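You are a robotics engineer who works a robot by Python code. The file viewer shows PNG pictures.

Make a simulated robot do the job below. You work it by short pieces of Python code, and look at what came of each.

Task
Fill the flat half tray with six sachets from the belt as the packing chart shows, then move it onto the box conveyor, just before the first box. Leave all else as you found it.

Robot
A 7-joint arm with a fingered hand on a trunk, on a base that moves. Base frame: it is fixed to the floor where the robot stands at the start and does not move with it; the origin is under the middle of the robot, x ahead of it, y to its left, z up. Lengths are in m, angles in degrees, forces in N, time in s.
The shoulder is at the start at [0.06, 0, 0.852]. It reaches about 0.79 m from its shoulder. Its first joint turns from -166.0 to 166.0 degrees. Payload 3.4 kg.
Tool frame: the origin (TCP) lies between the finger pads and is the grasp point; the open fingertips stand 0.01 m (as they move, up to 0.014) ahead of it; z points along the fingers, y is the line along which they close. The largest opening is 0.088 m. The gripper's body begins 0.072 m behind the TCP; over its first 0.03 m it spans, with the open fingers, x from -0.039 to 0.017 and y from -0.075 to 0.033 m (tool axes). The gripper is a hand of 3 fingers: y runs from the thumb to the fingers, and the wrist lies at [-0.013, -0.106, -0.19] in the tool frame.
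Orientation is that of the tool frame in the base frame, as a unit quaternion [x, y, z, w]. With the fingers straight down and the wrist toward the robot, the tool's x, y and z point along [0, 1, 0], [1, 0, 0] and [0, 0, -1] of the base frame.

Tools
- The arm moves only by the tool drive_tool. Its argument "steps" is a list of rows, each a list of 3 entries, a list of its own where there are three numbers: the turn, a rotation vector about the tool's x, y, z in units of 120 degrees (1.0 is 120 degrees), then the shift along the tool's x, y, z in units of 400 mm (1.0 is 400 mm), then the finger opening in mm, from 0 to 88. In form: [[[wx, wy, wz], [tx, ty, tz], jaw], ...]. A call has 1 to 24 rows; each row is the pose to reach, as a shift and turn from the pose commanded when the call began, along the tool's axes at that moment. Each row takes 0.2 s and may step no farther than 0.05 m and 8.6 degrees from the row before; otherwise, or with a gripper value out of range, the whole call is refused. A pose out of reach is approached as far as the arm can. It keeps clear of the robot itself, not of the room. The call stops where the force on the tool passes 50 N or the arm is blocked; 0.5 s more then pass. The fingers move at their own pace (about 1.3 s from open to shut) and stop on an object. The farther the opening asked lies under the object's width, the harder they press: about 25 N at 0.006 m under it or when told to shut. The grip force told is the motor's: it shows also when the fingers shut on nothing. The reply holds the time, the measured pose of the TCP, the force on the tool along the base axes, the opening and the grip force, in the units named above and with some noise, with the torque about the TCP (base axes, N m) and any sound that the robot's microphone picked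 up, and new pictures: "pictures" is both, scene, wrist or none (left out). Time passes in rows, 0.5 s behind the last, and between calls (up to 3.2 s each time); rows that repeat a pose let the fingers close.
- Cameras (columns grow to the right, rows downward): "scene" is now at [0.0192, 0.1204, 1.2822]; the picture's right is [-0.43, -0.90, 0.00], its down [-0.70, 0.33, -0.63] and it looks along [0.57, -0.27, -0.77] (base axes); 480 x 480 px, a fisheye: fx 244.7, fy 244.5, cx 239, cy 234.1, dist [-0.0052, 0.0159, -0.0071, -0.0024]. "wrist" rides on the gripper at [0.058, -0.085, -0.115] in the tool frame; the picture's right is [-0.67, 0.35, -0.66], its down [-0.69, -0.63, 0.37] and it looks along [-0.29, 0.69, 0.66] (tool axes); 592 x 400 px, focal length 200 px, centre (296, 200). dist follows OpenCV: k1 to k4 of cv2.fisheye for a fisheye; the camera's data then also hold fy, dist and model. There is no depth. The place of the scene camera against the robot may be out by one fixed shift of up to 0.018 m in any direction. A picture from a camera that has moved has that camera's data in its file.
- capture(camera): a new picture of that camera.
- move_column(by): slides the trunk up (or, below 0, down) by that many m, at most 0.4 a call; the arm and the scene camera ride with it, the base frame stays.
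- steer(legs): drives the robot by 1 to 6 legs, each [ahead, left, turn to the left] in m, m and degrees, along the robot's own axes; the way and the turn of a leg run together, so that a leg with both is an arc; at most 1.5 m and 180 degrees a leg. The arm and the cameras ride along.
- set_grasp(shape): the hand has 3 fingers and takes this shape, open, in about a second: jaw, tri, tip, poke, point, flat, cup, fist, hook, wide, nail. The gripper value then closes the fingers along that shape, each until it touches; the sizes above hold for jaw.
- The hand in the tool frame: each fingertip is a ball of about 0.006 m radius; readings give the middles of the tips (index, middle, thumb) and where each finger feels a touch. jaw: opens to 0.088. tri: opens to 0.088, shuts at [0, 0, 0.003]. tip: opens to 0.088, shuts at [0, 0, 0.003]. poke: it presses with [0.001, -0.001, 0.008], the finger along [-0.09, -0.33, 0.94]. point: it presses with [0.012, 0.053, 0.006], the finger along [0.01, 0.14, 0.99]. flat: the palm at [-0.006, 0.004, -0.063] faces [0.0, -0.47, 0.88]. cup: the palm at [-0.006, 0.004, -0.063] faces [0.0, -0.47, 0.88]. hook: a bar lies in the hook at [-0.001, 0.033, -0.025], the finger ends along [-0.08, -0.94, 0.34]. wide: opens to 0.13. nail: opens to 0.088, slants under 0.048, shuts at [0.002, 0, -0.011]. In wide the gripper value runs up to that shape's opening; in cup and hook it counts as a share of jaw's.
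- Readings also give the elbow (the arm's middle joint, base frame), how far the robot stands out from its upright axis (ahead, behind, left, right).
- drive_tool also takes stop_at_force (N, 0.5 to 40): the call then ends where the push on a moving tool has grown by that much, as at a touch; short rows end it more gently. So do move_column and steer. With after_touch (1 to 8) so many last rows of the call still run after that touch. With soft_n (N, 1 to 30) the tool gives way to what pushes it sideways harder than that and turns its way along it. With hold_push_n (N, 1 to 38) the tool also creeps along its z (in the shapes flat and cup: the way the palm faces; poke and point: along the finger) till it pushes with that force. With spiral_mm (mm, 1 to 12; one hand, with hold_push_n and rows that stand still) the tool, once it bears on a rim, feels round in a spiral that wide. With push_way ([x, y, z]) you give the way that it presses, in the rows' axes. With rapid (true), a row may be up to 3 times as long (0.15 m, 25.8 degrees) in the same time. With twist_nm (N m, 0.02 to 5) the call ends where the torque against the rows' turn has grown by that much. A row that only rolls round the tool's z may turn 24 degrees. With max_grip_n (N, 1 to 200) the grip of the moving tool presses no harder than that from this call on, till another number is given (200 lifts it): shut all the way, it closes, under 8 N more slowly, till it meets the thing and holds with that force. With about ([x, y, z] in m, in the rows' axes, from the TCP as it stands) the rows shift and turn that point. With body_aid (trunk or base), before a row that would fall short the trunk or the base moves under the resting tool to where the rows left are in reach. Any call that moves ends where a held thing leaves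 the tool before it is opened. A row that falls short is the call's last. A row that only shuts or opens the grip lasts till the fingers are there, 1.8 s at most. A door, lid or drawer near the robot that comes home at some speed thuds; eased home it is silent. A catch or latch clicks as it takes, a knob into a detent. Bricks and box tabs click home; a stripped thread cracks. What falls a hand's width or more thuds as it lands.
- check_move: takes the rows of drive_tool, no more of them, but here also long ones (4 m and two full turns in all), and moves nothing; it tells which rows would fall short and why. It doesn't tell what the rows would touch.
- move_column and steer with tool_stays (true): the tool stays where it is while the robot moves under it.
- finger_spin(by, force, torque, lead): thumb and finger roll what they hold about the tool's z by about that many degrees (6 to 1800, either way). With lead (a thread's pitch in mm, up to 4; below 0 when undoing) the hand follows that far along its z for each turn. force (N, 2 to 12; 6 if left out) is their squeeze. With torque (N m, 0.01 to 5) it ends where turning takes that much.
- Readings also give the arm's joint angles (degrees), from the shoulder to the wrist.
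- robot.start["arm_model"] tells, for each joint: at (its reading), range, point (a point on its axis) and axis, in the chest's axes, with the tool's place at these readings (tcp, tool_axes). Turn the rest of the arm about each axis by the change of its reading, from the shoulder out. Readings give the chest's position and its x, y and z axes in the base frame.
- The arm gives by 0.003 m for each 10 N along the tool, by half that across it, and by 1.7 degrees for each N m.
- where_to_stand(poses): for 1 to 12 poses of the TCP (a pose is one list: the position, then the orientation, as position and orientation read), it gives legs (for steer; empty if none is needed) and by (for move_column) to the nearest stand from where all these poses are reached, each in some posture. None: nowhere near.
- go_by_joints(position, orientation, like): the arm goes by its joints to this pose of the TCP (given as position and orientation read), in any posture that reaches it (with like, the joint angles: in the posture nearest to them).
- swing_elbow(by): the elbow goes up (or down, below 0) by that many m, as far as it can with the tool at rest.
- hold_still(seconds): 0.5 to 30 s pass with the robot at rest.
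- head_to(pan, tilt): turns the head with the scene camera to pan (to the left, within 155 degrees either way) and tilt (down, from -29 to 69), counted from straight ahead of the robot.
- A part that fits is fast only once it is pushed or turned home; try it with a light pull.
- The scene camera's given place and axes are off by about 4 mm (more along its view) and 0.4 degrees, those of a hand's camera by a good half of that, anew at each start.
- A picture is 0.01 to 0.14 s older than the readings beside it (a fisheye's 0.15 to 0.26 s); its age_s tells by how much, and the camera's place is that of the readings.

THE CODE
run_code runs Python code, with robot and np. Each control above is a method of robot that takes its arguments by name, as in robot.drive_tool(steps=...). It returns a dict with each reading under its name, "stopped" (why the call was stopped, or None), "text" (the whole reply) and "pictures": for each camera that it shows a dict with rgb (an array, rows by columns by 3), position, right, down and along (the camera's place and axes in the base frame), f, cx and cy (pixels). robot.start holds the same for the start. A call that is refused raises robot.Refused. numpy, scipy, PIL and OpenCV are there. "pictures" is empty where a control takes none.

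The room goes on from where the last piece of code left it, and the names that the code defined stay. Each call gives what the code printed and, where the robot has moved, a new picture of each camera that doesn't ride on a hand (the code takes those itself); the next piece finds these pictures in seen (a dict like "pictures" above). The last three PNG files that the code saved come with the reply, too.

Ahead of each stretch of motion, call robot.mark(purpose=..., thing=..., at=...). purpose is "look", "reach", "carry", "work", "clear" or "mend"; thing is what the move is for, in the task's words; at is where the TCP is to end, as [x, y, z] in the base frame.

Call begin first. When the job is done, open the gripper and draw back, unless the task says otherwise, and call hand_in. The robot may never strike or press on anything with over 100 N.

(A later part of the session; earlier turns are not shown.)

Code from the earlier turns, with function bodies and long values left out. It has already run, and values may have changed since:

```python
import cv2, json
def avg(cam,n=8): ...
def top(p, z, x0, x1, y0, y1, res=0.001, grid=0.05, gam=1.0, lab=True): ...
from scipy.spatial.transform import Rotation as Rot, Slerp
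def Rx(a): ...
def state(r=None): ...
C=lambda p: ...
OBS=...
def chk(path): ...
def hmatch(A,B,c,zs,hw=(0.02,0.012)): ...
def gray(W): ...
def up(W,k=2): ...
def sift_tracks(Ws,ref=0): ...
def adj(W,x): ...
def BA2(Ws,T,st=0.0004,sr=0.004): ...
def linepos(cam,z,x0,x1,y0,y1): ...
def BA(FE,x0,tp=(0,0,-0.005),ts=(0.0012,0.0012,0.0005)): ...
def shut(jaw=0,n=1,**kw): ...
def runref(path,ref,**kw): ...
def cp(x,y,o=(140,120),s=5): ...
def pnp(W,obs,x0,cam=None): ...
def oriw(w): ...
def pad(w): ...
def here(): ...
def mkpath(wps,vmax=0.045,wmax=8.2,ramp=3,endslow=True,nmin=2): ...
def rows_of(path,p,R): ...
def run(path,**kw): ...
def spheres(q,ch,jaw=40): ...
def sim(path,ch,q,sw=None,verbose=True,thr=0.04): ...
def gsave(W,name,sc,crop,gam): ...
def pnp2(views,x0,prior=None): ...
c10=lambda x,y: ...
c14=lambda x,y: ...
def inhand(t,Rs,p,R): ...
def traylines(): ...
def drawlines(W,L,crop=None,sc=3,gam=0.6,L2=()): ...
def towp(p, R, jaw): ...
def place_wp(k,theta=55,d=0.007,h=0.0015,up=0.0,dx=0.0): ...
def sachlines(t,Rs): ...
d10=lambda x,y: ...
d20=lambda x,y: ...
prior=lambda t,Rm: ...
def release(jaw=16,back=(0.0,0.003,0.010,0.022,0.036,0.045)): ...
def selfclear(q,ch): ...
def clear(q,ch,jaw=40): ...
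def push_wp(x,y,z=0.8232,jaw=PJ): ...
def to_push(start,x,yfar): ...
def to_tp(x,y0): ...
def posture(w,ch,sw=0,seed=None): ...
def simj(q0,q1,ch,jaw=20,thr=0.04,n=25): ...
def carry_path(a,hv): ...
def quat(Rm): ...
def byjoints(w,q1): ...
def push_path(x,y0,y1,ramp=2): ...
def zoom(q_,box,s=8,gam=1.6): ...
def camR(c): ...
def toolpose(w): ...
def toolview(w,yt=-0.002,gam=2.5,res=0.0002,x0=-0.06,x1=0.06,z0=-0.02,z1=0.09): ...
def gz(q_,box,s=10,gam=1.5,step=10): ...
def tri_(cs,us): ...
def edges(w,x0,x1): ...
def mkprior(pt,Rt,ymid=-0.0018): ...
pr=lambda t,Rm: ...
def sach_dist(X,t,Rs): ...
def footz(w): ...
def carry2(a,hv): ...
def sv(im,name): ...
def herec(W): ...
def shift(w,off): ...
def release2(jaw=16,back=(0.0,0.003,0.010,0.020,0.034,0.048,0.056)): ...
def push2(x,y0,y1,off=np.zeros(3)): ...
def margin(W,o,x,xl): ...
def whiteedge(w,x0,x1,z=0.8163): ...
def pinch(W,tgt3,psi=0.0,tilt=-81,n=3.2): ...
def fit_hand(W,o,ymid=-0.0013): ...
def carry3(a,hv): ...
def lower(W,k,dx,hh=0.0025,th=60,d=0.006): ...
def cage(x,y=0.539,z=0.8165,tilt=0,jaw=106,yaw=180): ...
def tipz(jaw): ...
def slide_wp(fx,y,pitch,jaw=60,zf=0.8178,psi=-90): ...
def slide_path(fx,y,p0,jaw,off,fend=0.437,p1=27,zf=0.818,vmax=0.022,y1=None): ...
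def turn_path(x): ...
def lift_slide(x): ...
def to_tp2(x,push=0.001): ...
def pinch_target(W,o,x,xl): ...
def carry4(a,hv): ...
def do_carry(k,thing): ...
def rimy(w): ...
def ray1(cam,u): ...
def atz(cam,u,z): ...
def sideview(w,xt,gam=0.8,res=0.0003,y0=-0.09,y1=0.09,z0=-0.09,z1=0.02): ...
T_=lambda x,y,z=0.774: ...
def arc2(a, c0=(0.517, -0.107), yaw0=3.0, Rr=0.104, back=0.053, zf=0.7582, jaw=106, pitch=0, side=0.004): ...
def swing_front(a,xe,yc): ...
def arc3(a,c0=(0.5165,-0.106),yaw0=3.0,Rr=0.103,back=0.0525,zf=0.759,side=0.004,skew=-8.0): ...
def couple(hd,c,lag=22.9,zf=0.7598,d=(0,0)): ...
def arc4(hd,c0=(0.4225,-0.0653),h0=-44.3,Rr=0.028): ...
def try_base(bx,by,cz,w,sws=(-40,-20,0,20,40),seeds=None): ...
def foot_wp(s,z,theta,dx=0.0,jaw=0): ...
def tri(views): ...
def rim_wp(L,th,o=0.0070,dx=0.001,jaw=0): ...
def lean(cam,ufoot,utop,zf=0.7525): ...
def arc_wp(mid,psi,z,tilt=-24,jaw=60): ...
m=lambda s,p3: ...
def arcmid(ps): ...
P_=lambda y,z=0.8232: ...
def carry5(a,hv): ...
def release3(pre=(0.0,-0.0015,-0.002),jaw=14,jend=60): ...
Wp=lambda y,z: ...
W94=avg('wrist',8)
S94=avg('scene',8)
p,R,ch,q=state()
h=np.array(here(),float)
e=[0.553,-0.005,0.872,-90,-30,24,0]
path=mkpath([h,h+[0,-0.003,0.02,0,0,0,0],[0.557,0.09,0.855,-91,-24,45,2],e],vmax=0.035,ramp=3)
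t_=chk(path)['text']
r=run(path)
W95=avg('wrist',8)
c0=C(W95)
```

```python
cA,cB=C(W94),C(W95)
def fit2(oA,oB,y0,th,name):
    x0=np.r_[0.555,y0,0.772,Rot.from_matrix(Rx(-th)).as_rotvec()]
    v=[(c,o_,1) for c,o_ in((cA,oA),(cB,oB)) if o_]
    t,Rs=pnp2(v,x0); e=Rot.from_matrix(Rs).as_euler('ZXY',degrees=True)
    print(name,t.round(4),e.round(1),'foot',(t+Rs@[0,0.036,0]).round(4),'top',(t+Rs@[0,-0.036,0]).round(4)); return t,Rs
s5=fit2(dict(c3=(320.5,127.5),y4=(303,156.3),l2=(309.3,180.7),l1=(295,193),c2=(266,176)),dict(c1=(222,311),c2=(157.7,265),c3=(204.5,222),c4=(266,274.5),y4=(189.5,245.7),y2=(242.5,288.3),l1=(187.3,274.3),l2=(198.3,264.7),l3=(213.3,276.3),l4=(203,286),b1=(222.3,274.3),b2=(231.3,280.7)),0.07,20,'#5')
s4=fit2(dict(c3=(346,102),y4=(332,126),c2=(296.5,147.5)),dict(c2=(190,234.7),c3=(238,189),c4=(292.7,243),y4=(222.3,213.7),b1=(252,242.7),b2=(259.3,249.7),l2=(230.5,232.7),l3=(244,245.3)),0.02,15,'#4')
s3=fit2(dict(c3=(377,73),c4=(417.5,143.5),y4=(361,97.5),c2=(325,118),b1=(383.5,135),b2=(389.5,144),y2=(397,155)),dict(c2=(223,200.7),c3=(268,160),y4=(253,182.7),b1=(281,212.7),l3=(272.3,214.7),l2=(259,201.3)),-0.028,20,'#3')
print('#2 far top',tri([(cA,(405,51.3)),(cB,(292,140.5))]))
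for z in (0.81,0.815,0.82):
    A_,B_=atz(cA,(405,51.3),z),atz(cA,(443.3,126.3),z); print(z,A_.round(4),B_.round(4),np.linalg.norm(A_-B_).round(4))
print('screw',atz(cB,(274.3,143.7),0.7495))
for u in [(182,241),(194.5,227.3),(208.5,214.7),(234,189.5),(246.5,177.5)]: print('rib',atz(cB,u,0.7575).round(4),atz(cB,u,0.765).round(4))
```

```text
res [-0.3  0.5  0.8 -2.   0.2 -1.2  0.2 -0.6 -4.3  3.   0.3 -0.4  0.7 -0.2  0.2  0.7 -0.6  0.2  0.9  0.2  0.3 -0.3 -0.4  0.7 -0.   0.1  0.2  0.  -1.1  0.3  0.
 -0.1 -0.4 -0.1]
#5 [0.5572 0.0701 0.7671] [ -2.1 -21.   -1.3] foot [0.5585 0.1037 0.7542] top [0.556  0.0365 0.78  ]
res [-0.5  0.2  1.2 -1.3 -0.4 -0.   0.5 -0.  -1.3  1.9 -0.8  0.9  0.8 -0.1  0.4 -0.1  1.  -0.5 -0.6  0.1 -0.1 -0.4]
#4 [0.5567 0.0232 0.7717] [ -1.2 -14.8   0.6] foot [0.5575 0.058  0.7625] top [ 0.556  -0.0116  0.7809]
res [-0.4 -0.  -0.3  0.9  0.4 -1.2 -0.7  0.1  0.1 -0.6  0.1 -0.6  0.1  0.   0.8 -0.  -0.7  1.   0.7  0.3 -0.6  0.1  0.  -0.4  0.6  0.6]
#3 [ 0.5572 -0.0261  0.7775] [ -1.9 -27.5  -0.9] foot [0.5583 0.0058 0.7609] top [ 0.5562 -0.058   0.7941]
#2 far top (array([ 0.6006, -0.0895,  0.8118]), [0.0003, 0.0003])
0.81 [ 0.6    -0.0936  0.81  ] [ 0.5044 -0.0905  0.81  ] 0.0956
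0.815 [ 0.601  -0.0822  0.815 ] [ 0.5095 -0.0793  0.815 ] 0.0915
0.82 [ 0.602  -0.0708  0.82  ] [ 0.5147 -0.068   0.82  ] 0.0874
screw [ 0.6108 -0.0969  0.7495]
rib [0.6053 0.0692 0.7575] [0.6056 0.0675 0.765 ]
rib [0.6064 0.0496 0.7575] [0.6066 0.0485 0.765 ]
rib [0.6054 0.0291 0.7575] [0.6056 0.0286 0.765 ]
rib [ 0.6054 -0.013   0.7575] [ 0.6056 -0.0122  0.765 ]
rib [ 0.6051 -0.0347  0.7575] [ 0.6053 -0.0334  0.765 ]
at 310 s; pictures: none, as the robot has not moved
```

```python
p,R,ch,q=state(); h=np.array(here(),float)
e=[0.5545,-0.106,0.830,-90,-46,14,-1.8]
path=mkpath([h,[0.554,-0.06,0.866,-90,-38,18,-1],[0.5545,-0.103,0.848,-90,-44,14,-1.8],e],vmax=0.025,ramp=2); print(len(path)); sim(path,ch,q,thr=0.03)
t_=chk(path)['text']; assert 'every row' in t_
r=run(path); print(r['fingertips'])
W96=avg('wrist',8); c0=C(W96); print(c0['position'],toolpose(W96)[0])
sv(gz(W96,(170,170,350,350),6,1.3),'a.png'); sv(top(c0,0.7895,0.47,0.64,-0.13,0.06,0.0002,0.01,gam=0.8),'b.png')
```

```text
6
 rows 6 bad 0 qend [ -8.  35. -58.  94.  37.  76.  33.] qmin [-56.  18. -79.  94.  13.  66.  33.] qmax [ -8.  35. -58. 108.  37.  77.  62.] maxstep [12.  4.  5.  4.  6.  3.  8.] elbow [0.36 0.08 1.12]
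  near: {'stack': (0.013, 'thumb')}
check: every row is in reach
fingertips at the last pose, as now bent (base frame): [[0.558, -0.116, 0.816], [0.544, -0.116, 0.816], [0.554, -0.091, 0.844]]
t 311.8 pos [0.553, -0.1062, 0.8305] q [0.922, -0.012, 0.005, -0.388] F [0.5, -0.2, 0.1] w 0.0161 gf 0.0 stopped None
   joints [-8.1, 34.0, -57.6, 94.9, 35.7, 75.5, 33.2] elbow [0.36, 0.0731, 1.1275] chest [0.1362, 0.0806, 0.9217] base [0.1362, 0.0791, -0.3]
   >> joints allow a turn about the tool's z of: [60.0, -180.0]
[[0.0051, 0.013, 0.0032], [-0.0086, 0.0132, 0.0027], [-0.0002, -0.014, 0.0021]]
[ 0.6129 -0.1309  0.9769] [ 0.5527 -0.1069  0.8315]
at 312 s; pictures: scene, a.png, b.png
```

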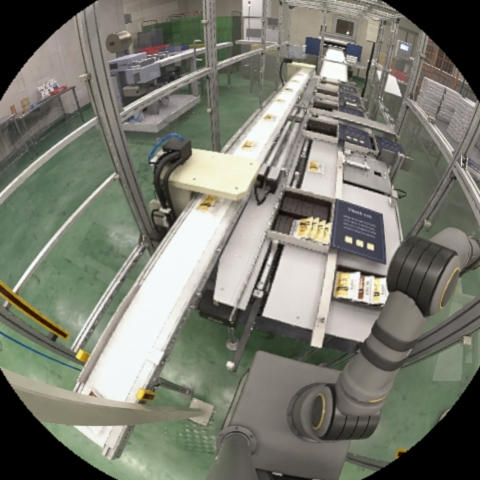

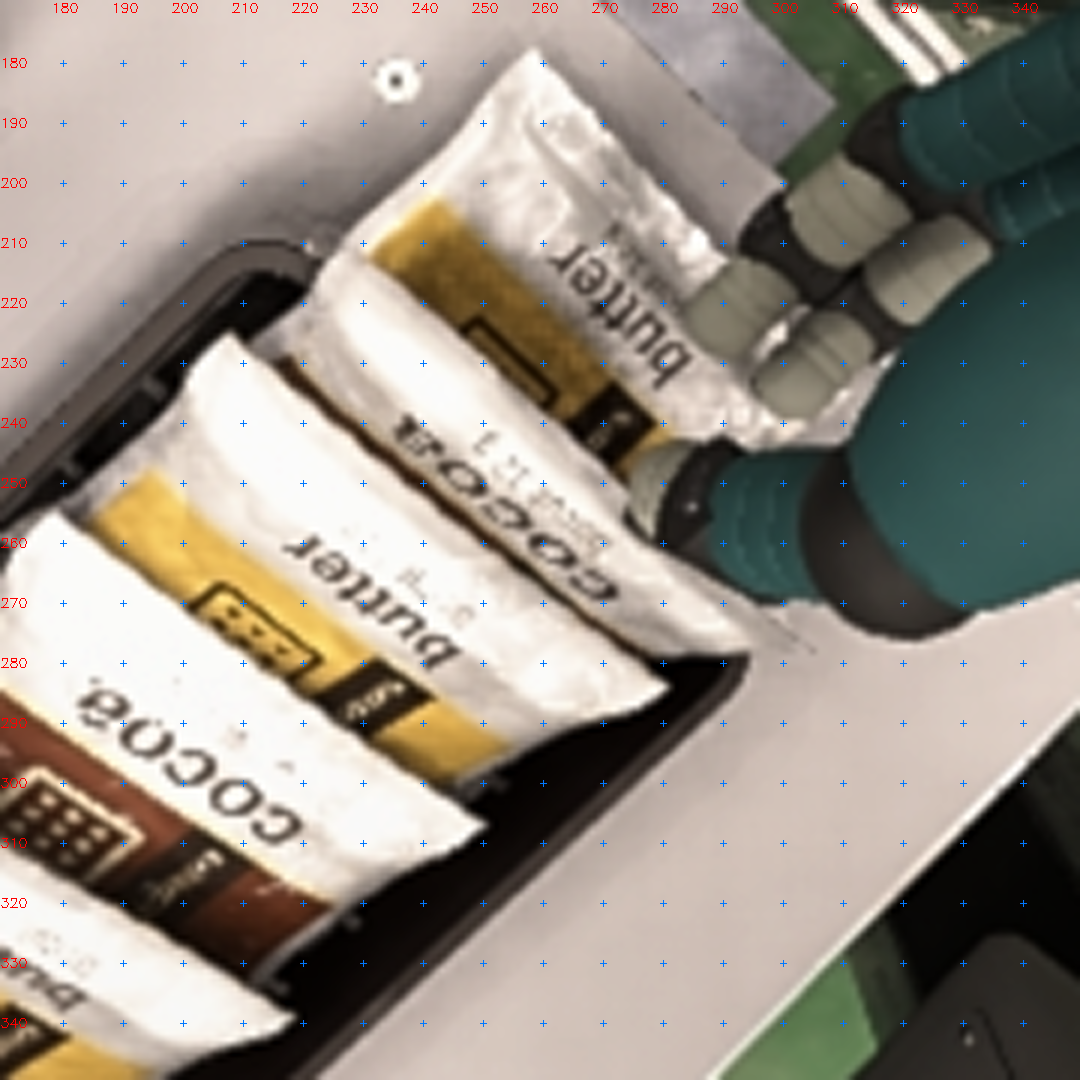

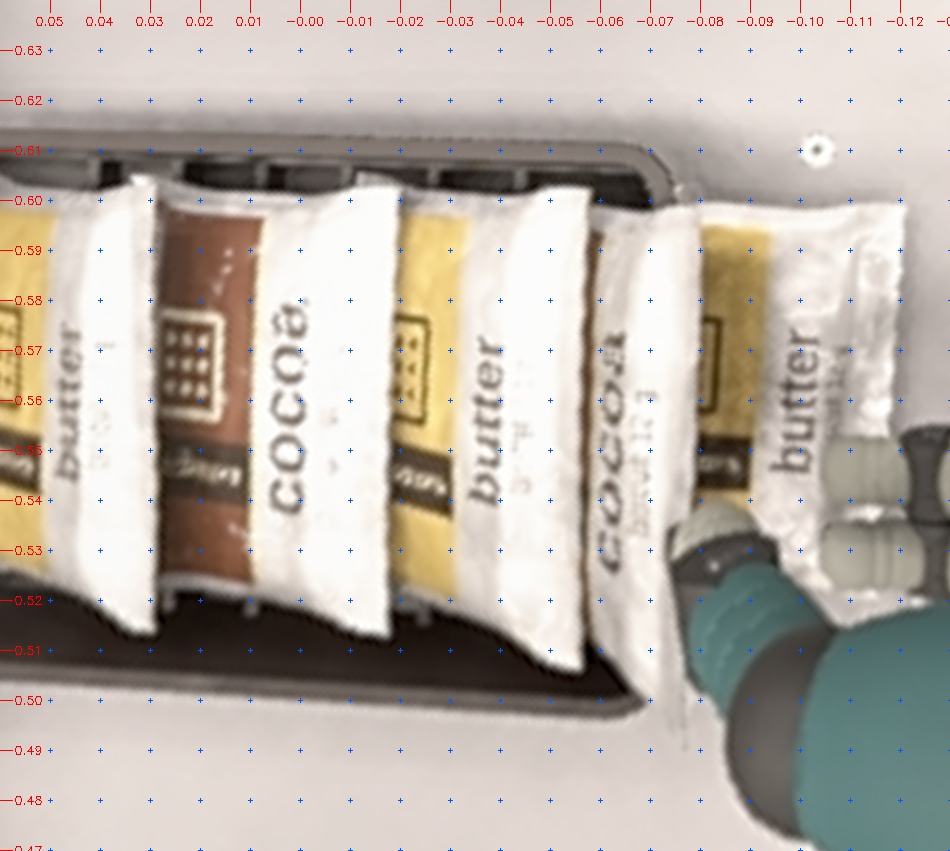

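```python
sv(gz(W96,(195,190,260,245),16,2.2),'a.png'); sv(gz(W96,(260,245,320,295),16,1.8),'b.png')
cC=C(W96)
print('screw',tri([(cB,(274.3,143.7)),(cC,(235.4,182.8))]))
print('#3 far',tri([(cA,(377,73)),(cB,(268,160)),(cC,(208,224.5))]))
print('#2 far',tri([(cA,(405,51.3)),(cB,(292,140.5)),(cC,(228.5,208))]))
print('#2 near',tri([(cA,(443.3,126.3)),(cC,(305.5,278))]))
o1=dict(c3=(258.5,177),y4=(242,202.3),l2=(249.3,222.3),l3=(261.5,235.7),b1=(270.7,233.5),b2=(278,240.5))
t1,R1=pnp2([(cC,o1,1)],np.r_[0.55,-0.082,0.756,0,0,0.],lambda t,Rm:[(t[2]-0.7555)*1000,Rm[2,0]*100,Rm[2,1]*30]); print(t1,Rot.from_matrix(R1).as_euler('ZXY',degrees=True))
```

```text
screw (array([ 0.6103, -0.0973,  0.7485]), [0.0005, 0.0005])
#3 far (array([ 0.6029, -0.0599,  0.7937]), [0.0001, 0.0005, 0.0005])
#2 far (array([ 0.6008, -0.0884,  0.8127]), [0.0005, 0.0007, 0.0004])
#2 near (array([ 0.5066, -0.0842,  0.8132]), [0.0008, 0.0008])
res [-0.6  1.4  0.7 -0.9 -0.8 -0.3  0.4 -0.2 -0.   0.   0.2  0.4  0.1  0.1 -0. ]
[ 0.553  -0.0787  0.7556] [-5.9721 -0.0536 -0.0488]
at 312 s; pictures: a.png, b.png
```

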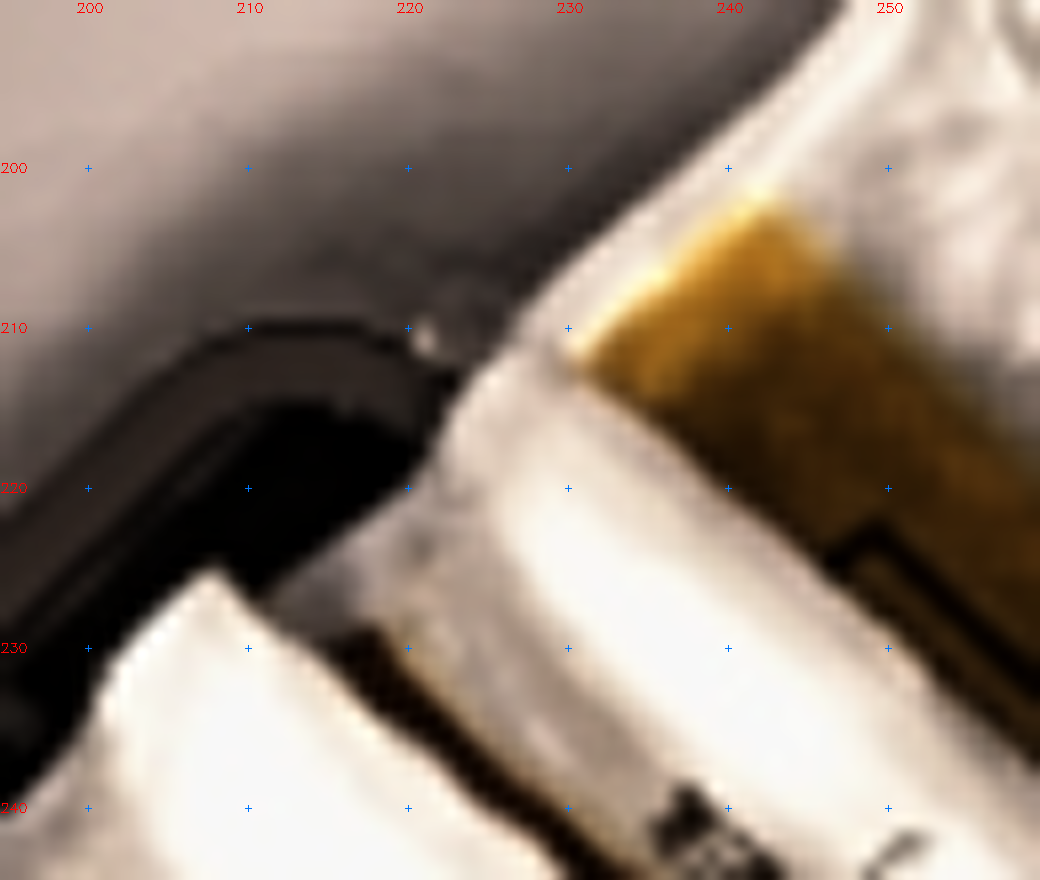

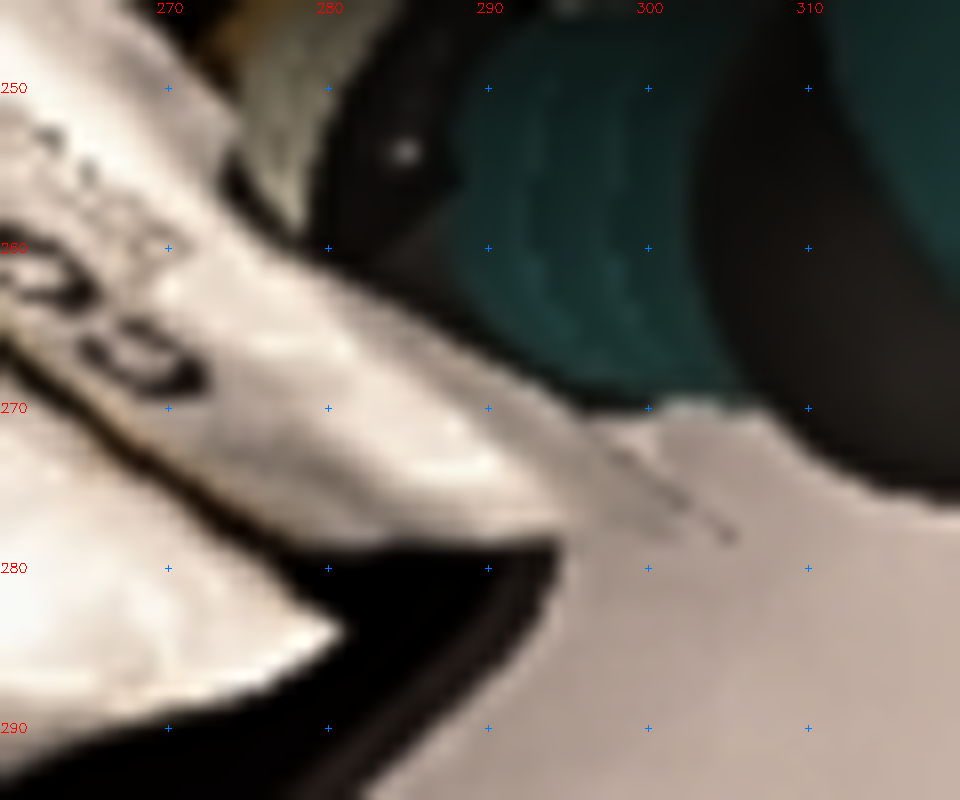

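```python
p,R,ch,q=state(); h,off=herec(W96); print(off)
tg=shift([0.5545,-0.0850,0.8118,-90,-48,14,-2.5],off)
path=mkpath([h,tg],vmax=0.008,ramp=2); print(len(path))
robot.mark(purpose='mend',thing='cocoa sachet in the wrong slot',at=[float(v) for v in tg[:3]])
r=run(path); r=shut(0,1,max_grip_n=1.6)
W97=avg('wrist',4); pt,Rt=toolpose(W97); print(pt)
sv(gz(W97,(190,160,350,310),7,1.6),'a.png'); sv(top(C(W97),0.765,0.55,0.63,-0.10,0.03,0.0001,0.01,gam=0.5),'b.png')
```

```text
[ 0.0003  0.0007 -0.001 ]
5
t 313.3 pos [0.555, -0.0845, 0.8104] q [0.914, -0.024, 0.011, -0.406] F [0.9, -0.5, 0.1] w 0.0161 gf 0.1 stopped None
   joints [-9.7, 34.0, -55.9, 98.8, 37.8, 72.9, 34.6] elbow [0.3616, 0.082, 1.129] chest [0.1362, 0.0807, 0.9217] base [0.1363, 0.0791, -0.3]
   >> joints allow a turn about the tool's z of: [60.0, -190.0]
t 314.4 pos [0.5549, -0.0844, 0.8103] q [0.914, -0.024, 0.011, -0.406] F [-0.2, -0.8, -1.2] w 0.0016 gf 1.9 stopped None
   joints [-9.7, 34.0, -55.9, 98.8, 37.9, 73.0, 34.6] elbow [0.3616, 0.082, 1.129] chest [0.1362, 0.0807, 0.9217] base [0.1362, 0.0791, -0.3]
   >> mean force: [-0.09, -0.07, -0.08]
   >> touch: [[0.0049, 0.0006, 0.0059], [-0.01, 0.0009, 0.0053], [-0.0001, -0.0038, 0.0034]]
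   >> joints allow a turn about the tool's z of: [60.0, -190.0]
   tips [[0.0052, 0.0065, 0.0041], [-0.0099, 0.0057, 0.0035], [-0.0004, -0.0096, 0.0027]]
[ 0.5559 -0.0849  0.8114]
at 315 s; pictures: scene, a.png, b.png
```

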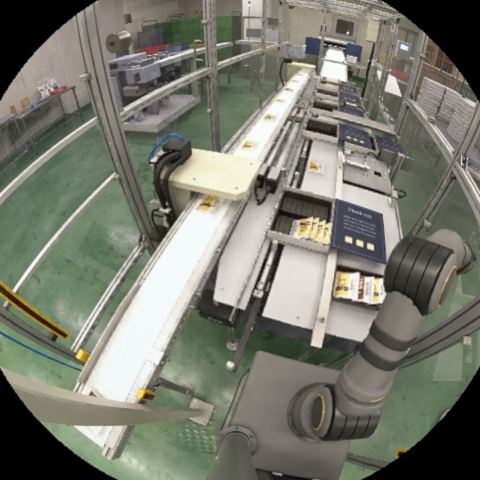

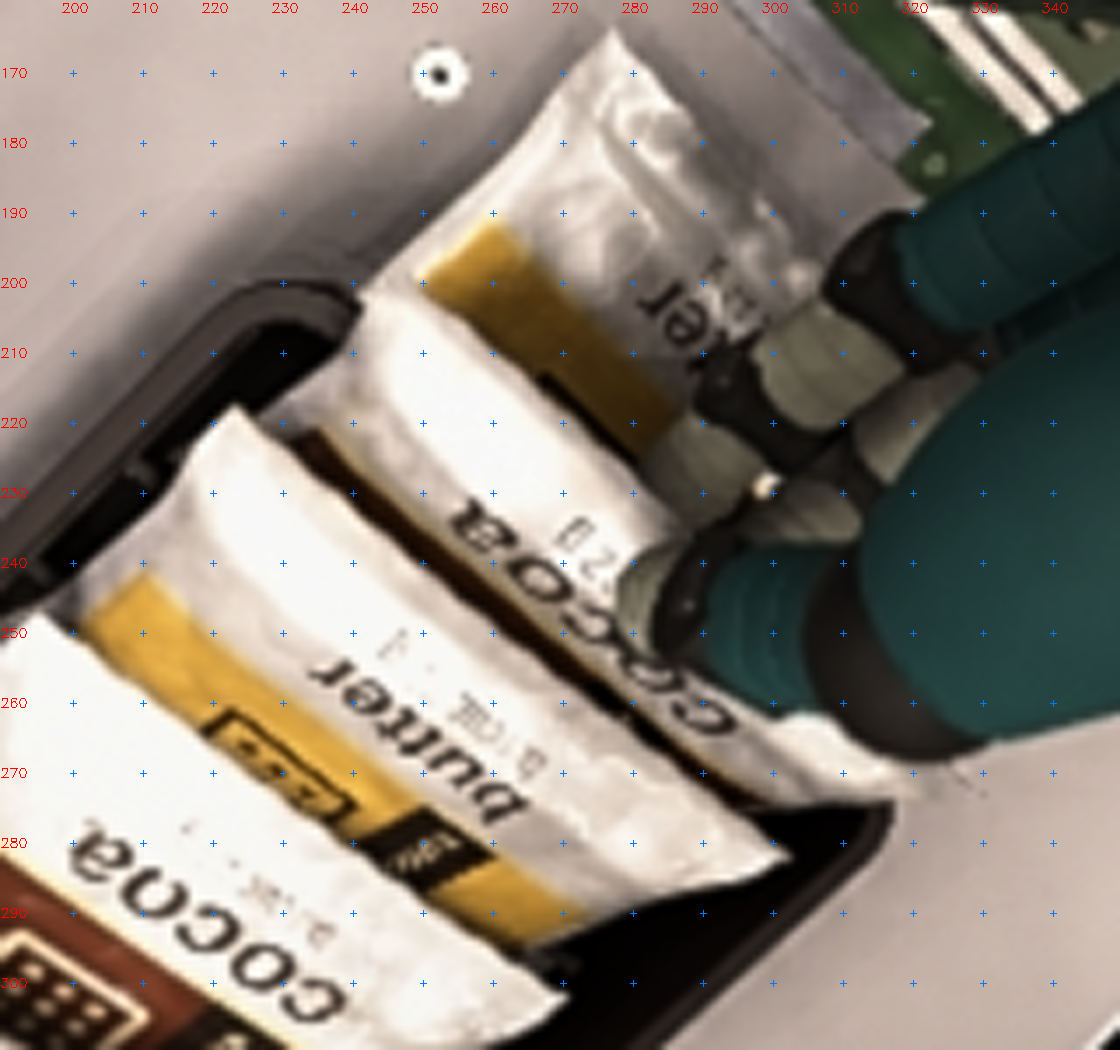

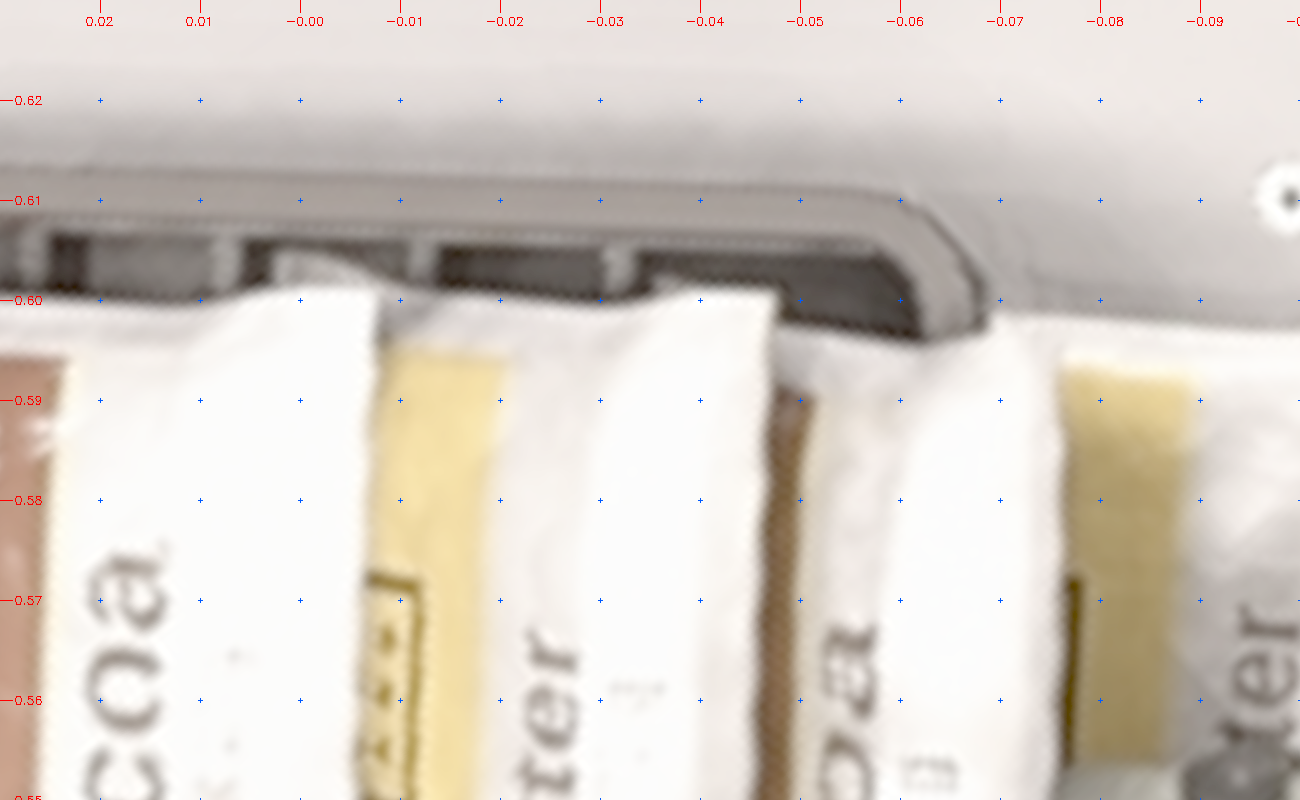

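```python
def rel(seq,**kw):
    p,R,ch,q=state(); h=towp(p,R,0)
    return run([[*(p+np.array(d[:3])),h[3],h[4],d[3],h[6]] for d in seq],**kw)
r=rel([(0,-0.0012,0.001,0),(0,-0.0026,0.002,0),(0,-0.004,0.0012,0),(0,-0.005,0.0,0),(0,-0.0052,-0.0012,0)]); print(r['fingertips'])
W98=avg('wrist',3); pt,Rt=toolpose(W98); print(pt)
sv(gz(W98,(190,160,350,310),7,1.6),'a.png'); sv(top(C(W98),0.768,0.55,0.63,-0.10,0.03,0.0001,0.01,gam=0.5),'b.png')
```

```text
t 320.0 pos [0.5557, -0.0887, 0.8109] q [0.914, -0.024, 0.011, -0.406] F [0.4, 0.2, 0.5] w 0.0001 gf 2.2 stopped None
   joints [-8.6, 34.7, -55.6, 98.1, 38.1, 73.2, 34.0] elbow [0.3626, 0.0762, 1.1226] chest [0.1362, 0.0806, 0.9217] base [0.1362, 0.0791, -0.3]
   >> joints allow a turn about the tool's z of: [60.0, -180.0]
[[0.0048, 0.0039, 0.0037], [-0.0101, 0.0028, 0.0028], [-0.0002, -0.0063, 0.003]]
[ 0.5554 -0.0898  0.8106]
at 321 s; pictures: scene, a.png, b.png
```

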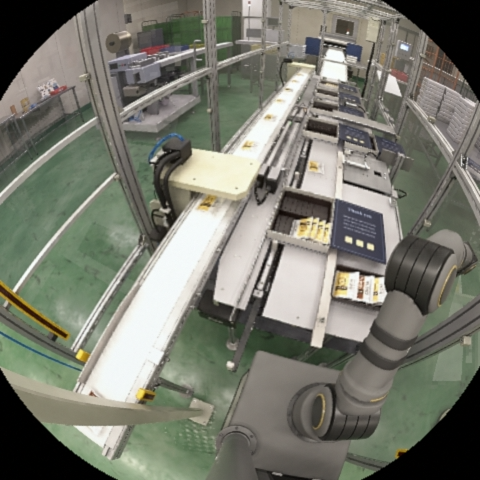

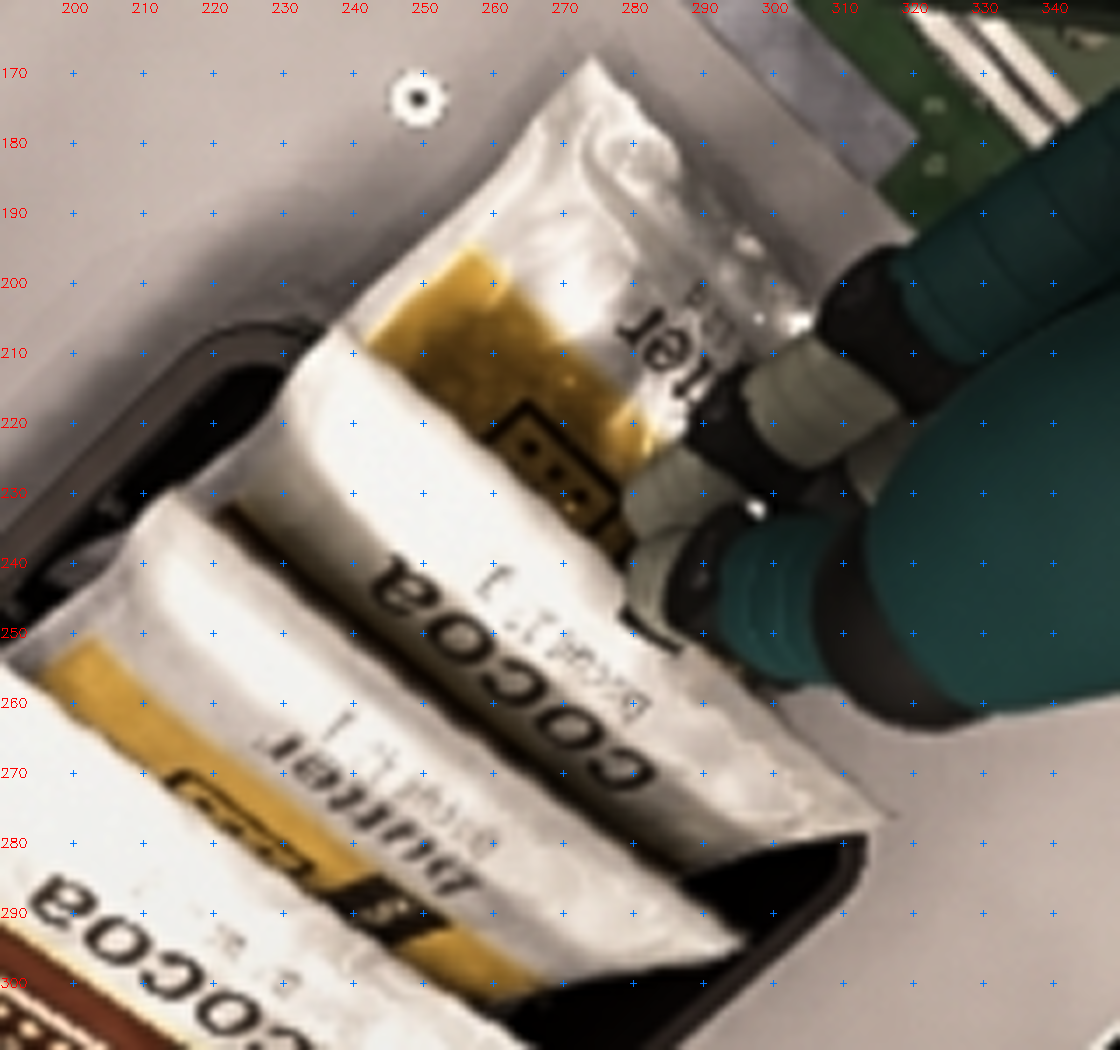

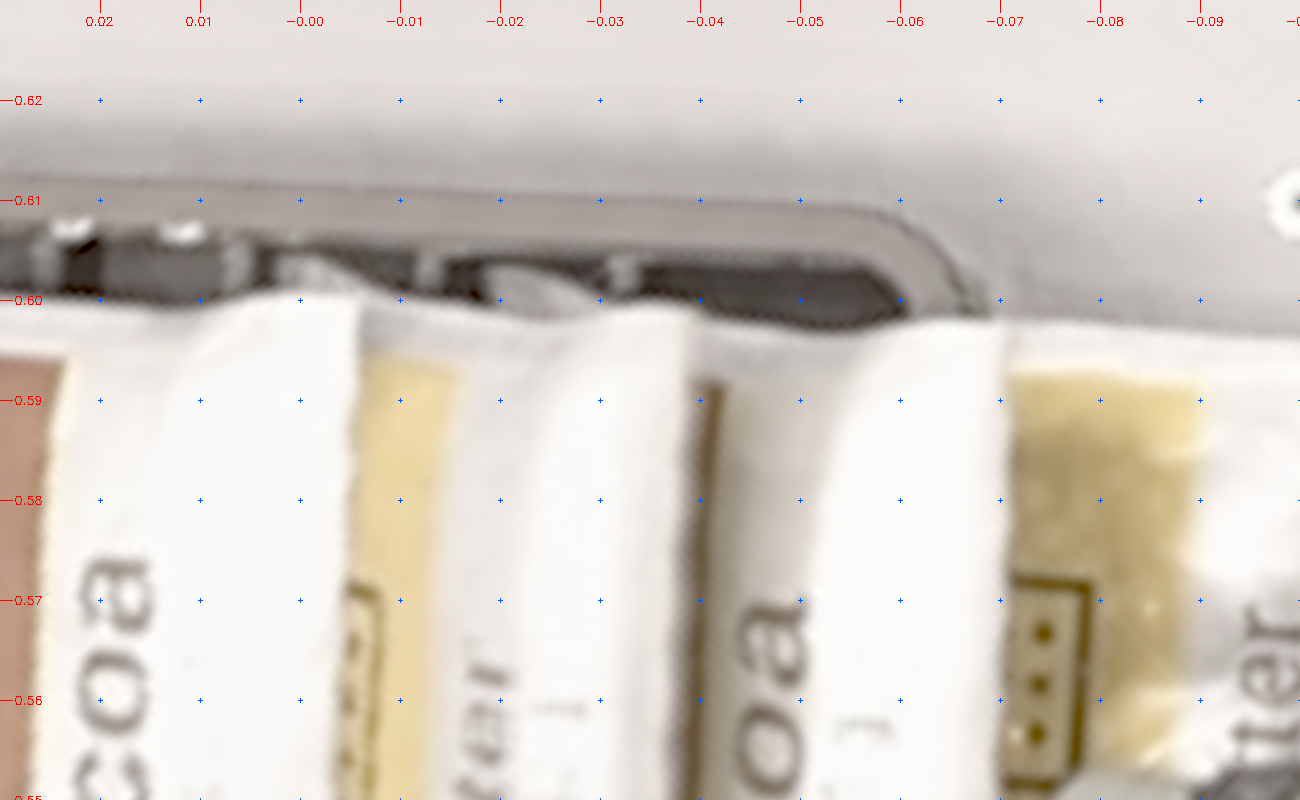

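```python
import time
# tray frame, mm: Y = 0 at tray centre, Z = 0 on the floor
def sach_poly():
    u=np.array([36,33,28,20,10,0,-10,-20,-28,-33,-36.]); hz=np.array([0.7,2.1,3.7,4.9,5.55,5.75,5.55,4.9,3.7,2.1,0.7])
    return np.vstack([np.c_[u,hz],np.c_[u[::-1],-hz[::-1]]])*1e-3
SP=sach_poly(); NV=len(SP)
def edges_of(P):
    d=np.roll(P,-1,0)-P; n=np.c_[d[:,1],-d[:,0]]; n/=np.linalg.norm(n,axis=1)[:,None]; return n,(n*P).sum(1)
SN,SD=edges_of(SP)
RIBY=(np.arange(6)-2.5)*0.0204; RH_,RW_=0.0045,0.0015
BOX=np.array([[y-RW_,y+RW_,-0.02,RH_] for y in RIBY]+[[-0.092,-0.0875,-0.02,0.026],[0.0865,0.12,-0.02,0.026],[-0.3,0.3,-0.05,0.0]])
TC=np.array([[b[i],b[3]] for b in BOX[:8] for i in (0,1)])
def sim2d(X0,fing,T,mu=0.55,muf=1.0,tilt=3.5,dt=2e-4,log=0.1,rf=0.006):
    X=np.array(X0,float); n=len(X); V=np.zeros_like(X); m=0.012; I=m*0.072**2/14; k=2500.; c=3.0
    g=9.81*np.array([np.sin(np.radians(tilt)),-np.cos(np.radians(tilt))]); out=[]
    s1=np.zeros((n,NV,len(BOX))); s2=np.zeros((n,len(TC))); s3=np.zeros((n,NV,n)); s4=np.zeros(n)
    def law(d,vn,vt,s,mu_):
        act=d>0; fn=np.where(act,np.maximum(k*d-c*vn,0),0); s=np.where(act,s+vt*dt,0)
        s=np.clip(s,-mu_*fn/k,mu_*fn/k); ft=np.clip(-k*s-c*vt*act,-mu_*fn,mu_*fn); return fn,ft,s
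    cr=lambda a,b:a[...,0]*b[...,1]-a[...,1]*b[...,0]; pe=lambda a:np.stack([-a[...,1],a[...,0]],-1)
    BN=np.array([[-1,0],[1,0],[0,1.]]); fp0=np.array(fing(0)); Facc=np.zeros(2); nl=int(log/dt); eye=np.eye(n,dtype=bool)[:,None,:]
    for it in range(int(T/dt)):
        ca,sa=np.cos(X[:,2]),np.sin(X[:,2]); Rm=np.stack([np.c_[ca,-sa],np.c_[sa,ca]],1)
        rv=SP@Rm.transpose(0,2,1); P=rv+X[:,None,:2]; PV=V[:,None,:2]+V[:,None,2:]*pe(rv); Nw=SN@Rm.transpose(0,2,1)
        F=np.tile(m*g,(n,1)); Tq=np.zeros(n)
        D=np.stack([P[:,:,None,0]-BOX[:,0],BOX[:,1]-P[:,:,None,0],BOX[:,3]-P[:,:,None,1]],-1); j=D.argmin(-1); d=D.min(-1); nn=BN[j]; tt=pe(nn)
        fn,ft,s1=law(d,(PV[:,:,None]*nn).sum(-1),(PV[:,:,None]*tt).sum(-1),s1,mu); f=(fn[...,None]*nn+ft[...,None]*tt).sum(2); F+=f.sum(1); Tq+=cr(rv,f).sum(1)
        r2=TC[None]-X[:,None,:2]; D=SD-r2@Nw.transpose(0,2,1); j=D.argmin(-1); d=D.min(-1); nn=-np.take_along_axis(Nw,j[...,None],1); tt=pe(nn); v=V[:,None,:2]+V[:,None,2:]*pe(r2)
        fn,ft,s2=law(d,(v*nn).sum(-1),(v*tt).sum(-1),s2,mu); f=fn[...,None]*nn+ft[...,None]*tt; F+=f.sum(1); Tq+=cr(r2,f).sum(1)
        r3=P[:,:,None,:]-X[None,None,:,:2]; D=SD-np.einsum('avbi,bei->avbe',r3,Nw); j=D.argmin(-1); d=np.where(eye,-1,D.min(-1)); nn=Nw[np.arange(n)[None,None],j]; tt=pe(nn)
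        v=PV[:,:,None]-(V[None,None,:,:2]+V[None,None,:,2:]*pe(r3)); fn,ft,s3=law(d,(v*nn).sum(-1),(v*tt).sum(-1),s3,mu); f=fn[...,None]*nn+ft[...,None]*tt
        F+=f.sum((1,2))-f.sum((0,1)); Tq+=cr(rv,f.sum(2)).sum(1)-cr(r3,f).sum((0,1))
        fp=np.array(fing(it*dt)); fv=(fp-fp0)/dt; fp0=fp
        E=np.roll(P,-1,1)-P; t_=np.clip(((fp-P)*E).sum(-1)/(E*E).sum(-1),0,1); Q=P+t_[...,None]*E; dd=np.linalg.norm(Q-fp,axis=-1); j=dd.argmin(1); Qc=Q[np.arange(n),j]; dm=dd.min(1)
        nn=(Qc-fp)/dm[:,None]; tt=pe(nn); r4=Qc-X[:,:2]; v=V[:,:2]+V[:,2:]*pe(r4)-fv
        fn,ft,s4=law(rf-dm,(v*nn).sum(-1),(v*tt).sum(-1),s4,muf); f=fn[:,None]*nn+ft[:,None]*tt; F+=f; Tq+=cr(r4,f); Facc+=f.sum(0)
        V[:,:2]+=F/m*dt; V[:,2]+=Tq/I*dt; X+=V*dt
        if (it+1)%nl==0: out.append((it*dt,X.copy(),fp.copy(),Facc/nl)); Facc=np.zeros(2)
    return out
def pose2(foot,z,th): a=-np.radians(th); return [foot*1e-3-0.036*np.cos(a),z*1e-3-0.036*np.sin(a),a]
def feet(X): return [(round((x[0]+0.036*np.cos(x[2]))*1e3,1),round((x[1]+0.036*np.sin(x[2]))*1e3,1),round(-np.degrees(x[2]))) for x in X]
def draw2(frames,name,cols=3):
    ims=[]
    for t,X,fp,F in frames:
        im=np.full((170,440,3),255,np.uint8); T_=lambda P:np.round(np.c_[230-P[:,0]*2200,150-P[:,1]*2200]*8).astype(np.int32)
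        for b in BOX[:8]: cv2.polylines(im,[T_(np.array([[b[0],0],[b[0],b[3]],[min(b[1],0.091),b[3]],[min(b[1],0.091),0]]))],True,(0,0,0),1,cv2.LINE_AA,3)
        cv2.line(im,(20,150),(435,150),(0,0,0),1)
        for i,x in enumerate(X):
            Rm=np.array([[np.cos(x[2]),-np.sin(x[2])],[np.sin(x[2]),np.cos(x[2])]]); cv2.polylines(im,[T_(SP@Rm.T+x[:2])],True,[(140,70,20),(220,170,0)][i%2],1,cv2.LINE_AA,3)
        cv2.circle(im,tuple(int(a) for a in T_(fp[None])[0]),int(13.2*8),(0,120,120),1,cv2.LINE_AA,3); cv2.putText(im,'t %.1f F %.2f %.2f'%(t,*F),(5,12),0,0.4,(255,0,0),1); ims.append(im)
    while len(ims)%cols: ims.append(np.full_like(ims[0],255))
    sv(np.vstack([np.hstack(ims[i:i+cols]) for i in range(0,len(ims),cols)]),name)
t0=time.time()
X0=[pose2(-33,1.2,30),pose2(-12.6,1.5,33),pose2(40,7,14),pose2(85.3,1.5,20)]
o_=sim2d(X0,lambda t:(0.2,0.2),0.6); XS=o_[-1][1]; print(feet(XS),time.time()-t0); draw2([o_[0],o_[-1]],'a.png',2)
```

```text
[(np.float64(-32.4), np.float64(0.8), 29), (np.float64(-12.0), np.float64(0.6), 31), (np.float64(40.4), np.float64(6.8), 10), (np.float64(85.5), np.float64(1.2), 17)] 5.496016025543213
at 321 s; pictures: a.png
```

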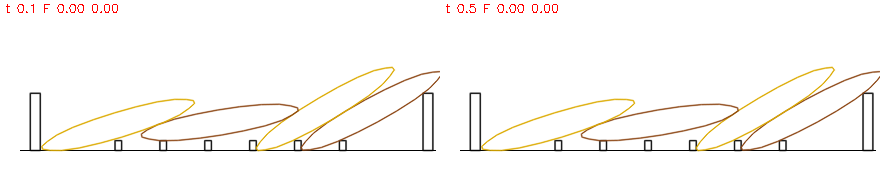

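```python
def pathf(pts,v=0.04):
    P=np.array(pts,float)*1e-3; u=np.r_[0,np.cumsum(np.linalg.norm(np.diff(P,axis=0),axis=1))]/v
    return (lambda t:(np.interp(t,u,P[:,0]),np.interp(t,u,P[:,1]))),u[-1]
def trial(X,pts,name=None,v=0.04,**kw):
    f,T=pathf(pts,v); o=sim2d(X,f,T+0.15,dt=2.5e-4,**kw)
    for t,X_,fp,F in o: print('%.1f'%t,np.round(fp*1e3,1),np.round(F,2),[tuple(float(a) for a in f_) for f_ in feet(X_)])
    if name: draw2(o[::max(1,len(o)//11)][:11]+[o[-1]],name)
    return o[-1][1]
XA=trial(XS,[(66,20.2),(63,20.2),(33,26.5)],'a.png')
```

```text
0.1 [62.  20.4] [-0. -0.] [(-32.4, 0.8, 29.0), (-12.0, 0.6, 31.0), (40.4, 6.8, 10.0), (85.5, 1.2, 17.0)]
0.2 [58.1 21.2] [-0.21 -0.11] [(-32.4, 0.8, 29.0), (-12.0, 0.6, 31.0), (40.3, 6.8, 10.0), (83.2, 1.1, 18.0)]
0.3 [54.2 22. ] [-0.29 -0.14] [(-32.4, 0.8, 29.0), (-12.0, 0.6, 31.0), (40.1, 6.7, 10.0), (78.9, 0.9, 20.0)]
0.4 [50.3 22.9] [-0.39 -0.22] [(-32.4, 0.8, 29.0), (-12.0, 0.6, 31.0), (37.0, 6.4, 12.0), (75.5, 2.6, 18.0)]
0.5 [46.4 23.7] [-0.34 -0.19] [(-32.4, 0.7, 29.0), (-12.0, 0.6, 31.0), (35.3, 6.0, 13.0), (72.7, 3.6, 17.0)]
0.6 [42.5 24.5] [-0.47 -0.31] [(-32.5, 0.7, 29.0), (-12.0, 0.6, 30.0), (33.2, 5.8, 14.0), (68.8, 4.5, 17.0)]
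0.7 [38.5 25.3] [-0.41 -0.27] [(-32.4, 0.7, 29.0), (-12.0, 0.6, 31.0), (31.5, 5.5, 15.0), (64.8, 5.1, 17.0)]
0.8 [34.6 26.2] [-0.35 -0.19] [(-32.5, 0.7, 29.0), (-12.0, 0.6, 30.0), (29.8, 5.2, 16.0), (62.0, 5.5, 17.0)]
0.9 [33.  26.5] [-0.08 -0.04] [(-32.4, 0.8, 29.0), (-12.0, 0.6, 31.0), (29.1, 4.3, 17.0), (60.9, 5.7, 17.0)]
at 321 s; pictures: a.png
```

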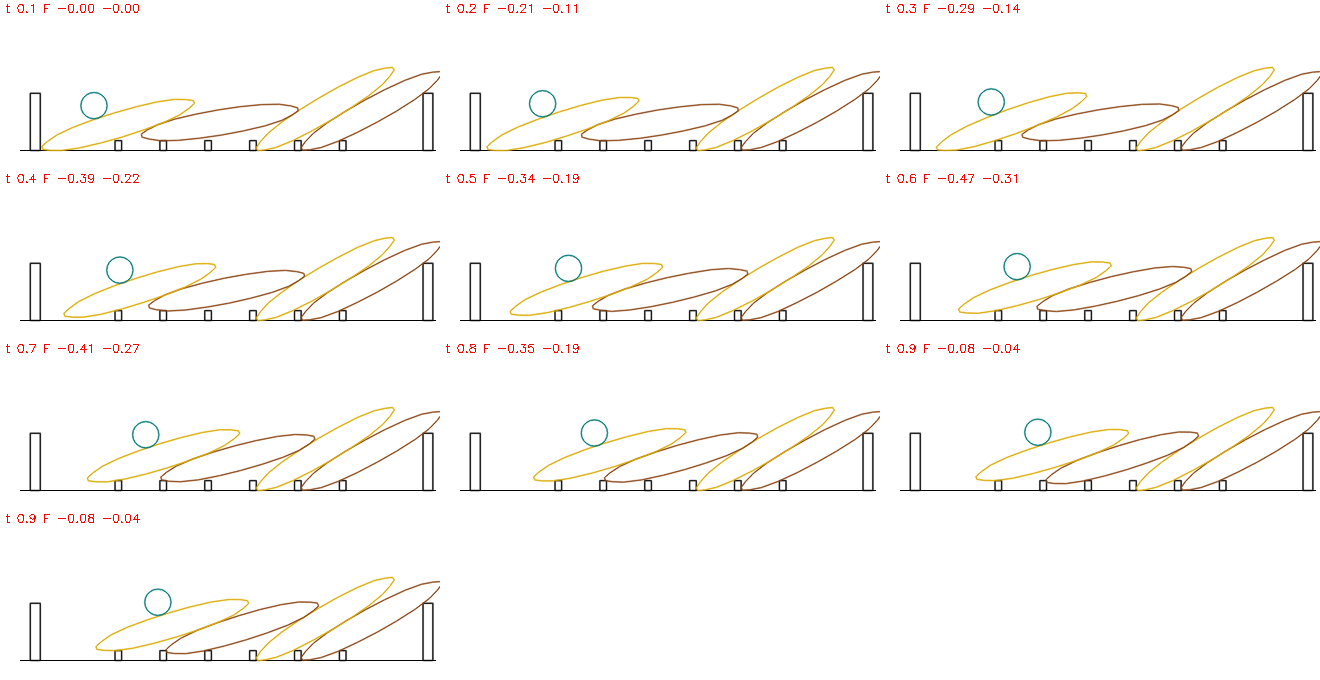

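```python
XB=trial(XA,[(69,12),(64,12),(50,14.5),(36,18.5),(24,23)],'a.png')
```

```text
0.1 [65. 12.] [0. 0.] [(-32.4, 0.8, 29.0), (-12.0, 0.6, 31.0), (29.1, 4.3, 17.0), (60.9, 5.7, 17.0)]
0.2 [61.1 12.5] [-0.08 -0.  ] [(-32.4, 0.8, 29.0), (-12.0, 0.6, 31.0), (29.0, 4.3, 17.0), (58.8, 5.6, 18.0)]
0.3 [57.1 13.2] [-0.12 -0.01] [(-32.4, 0.8, 29.0), (-12.0, 0.6, 31.0), (29.0, 4.3, 17.0), (55.7, 5.5, 19.0)]
0.4 [53.2 13.9] [-0.14 -0.02] [(-32.4, 0.8, 29.0), (-12.0, 0.6, 31.0), (29.0, 4.3, 17.0), (52.6, 5.3, 21.0)]
0.5 [49.3 14.7] [-0.14 -0.01] [(-32.4, 0.8, 29.0), (-12.0, 0.6, 31.0), (29.0, 4.3, 17.0), (49.7, 5.0, 23.0)]
0.6 [45.4 15.8] [-0.05 -0.  ] [(-32.4, 0.8, 29.0), (-12.0, 0.6, 31.0), (29.0, 4.2, 17.0), (49.2, 2.7, 27.0)]
0.7 [41.6 16.9] [-0.26 -0.05] [(-32.4, 0.8, 29.0), (-12.0, 0.6, 31.0), (28.9, 4.2, 17.0), (45.9, 2.8, 30.0)]
0.8 [37.7 18. ] [-0.38 -0.13] [(-32.4, 0.8, 29.0), (-12.0, 0.6, 31.0), (28.4, 4.2, 17.0), (41.9, 3.7, 31.0)]
0.9 [33.9 19.3] [-0.74 -0.39] [(-32.4, 0.8, 29.0), (-12.0, 0.6, 31.0), (26.8, 4.2, 19.0), (37.8, 4.8, 33.0)]
1.0 [30.2 20.7] [-0.39 -0.17] [(-32.4, 0.7, 29.0), (-12.0, 0.6, 31.0), (24.4, 4.5, 19.0), (34.4, 6.4, 31.0)]
1.1 [26.4 22.1] [-0.42 -0.16] [(-32.4, 0.7, 29.0), (-12.0, 0.6, 30.0), (22.3, 4.7, 20.0), (30.7, 7.9, 31.0)]
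1.2 [24. 23.] [-0.48 -0.22] [(-32.4, 0.7, 29.0), (-12.0, 0.6, 30.0), (21.1, 4.9, 20.0), (28.3, 8.8, 30.0)]
1.3 [24. 23.] [-0.46 -0.23] [(-32.4, 0.7, 29.0), (-12.0, 0.6, 30.0), (21.1, 4.9, 20.0), (28.3, 8.9, 30.0)]
at 321 s; pictures: a.png
```

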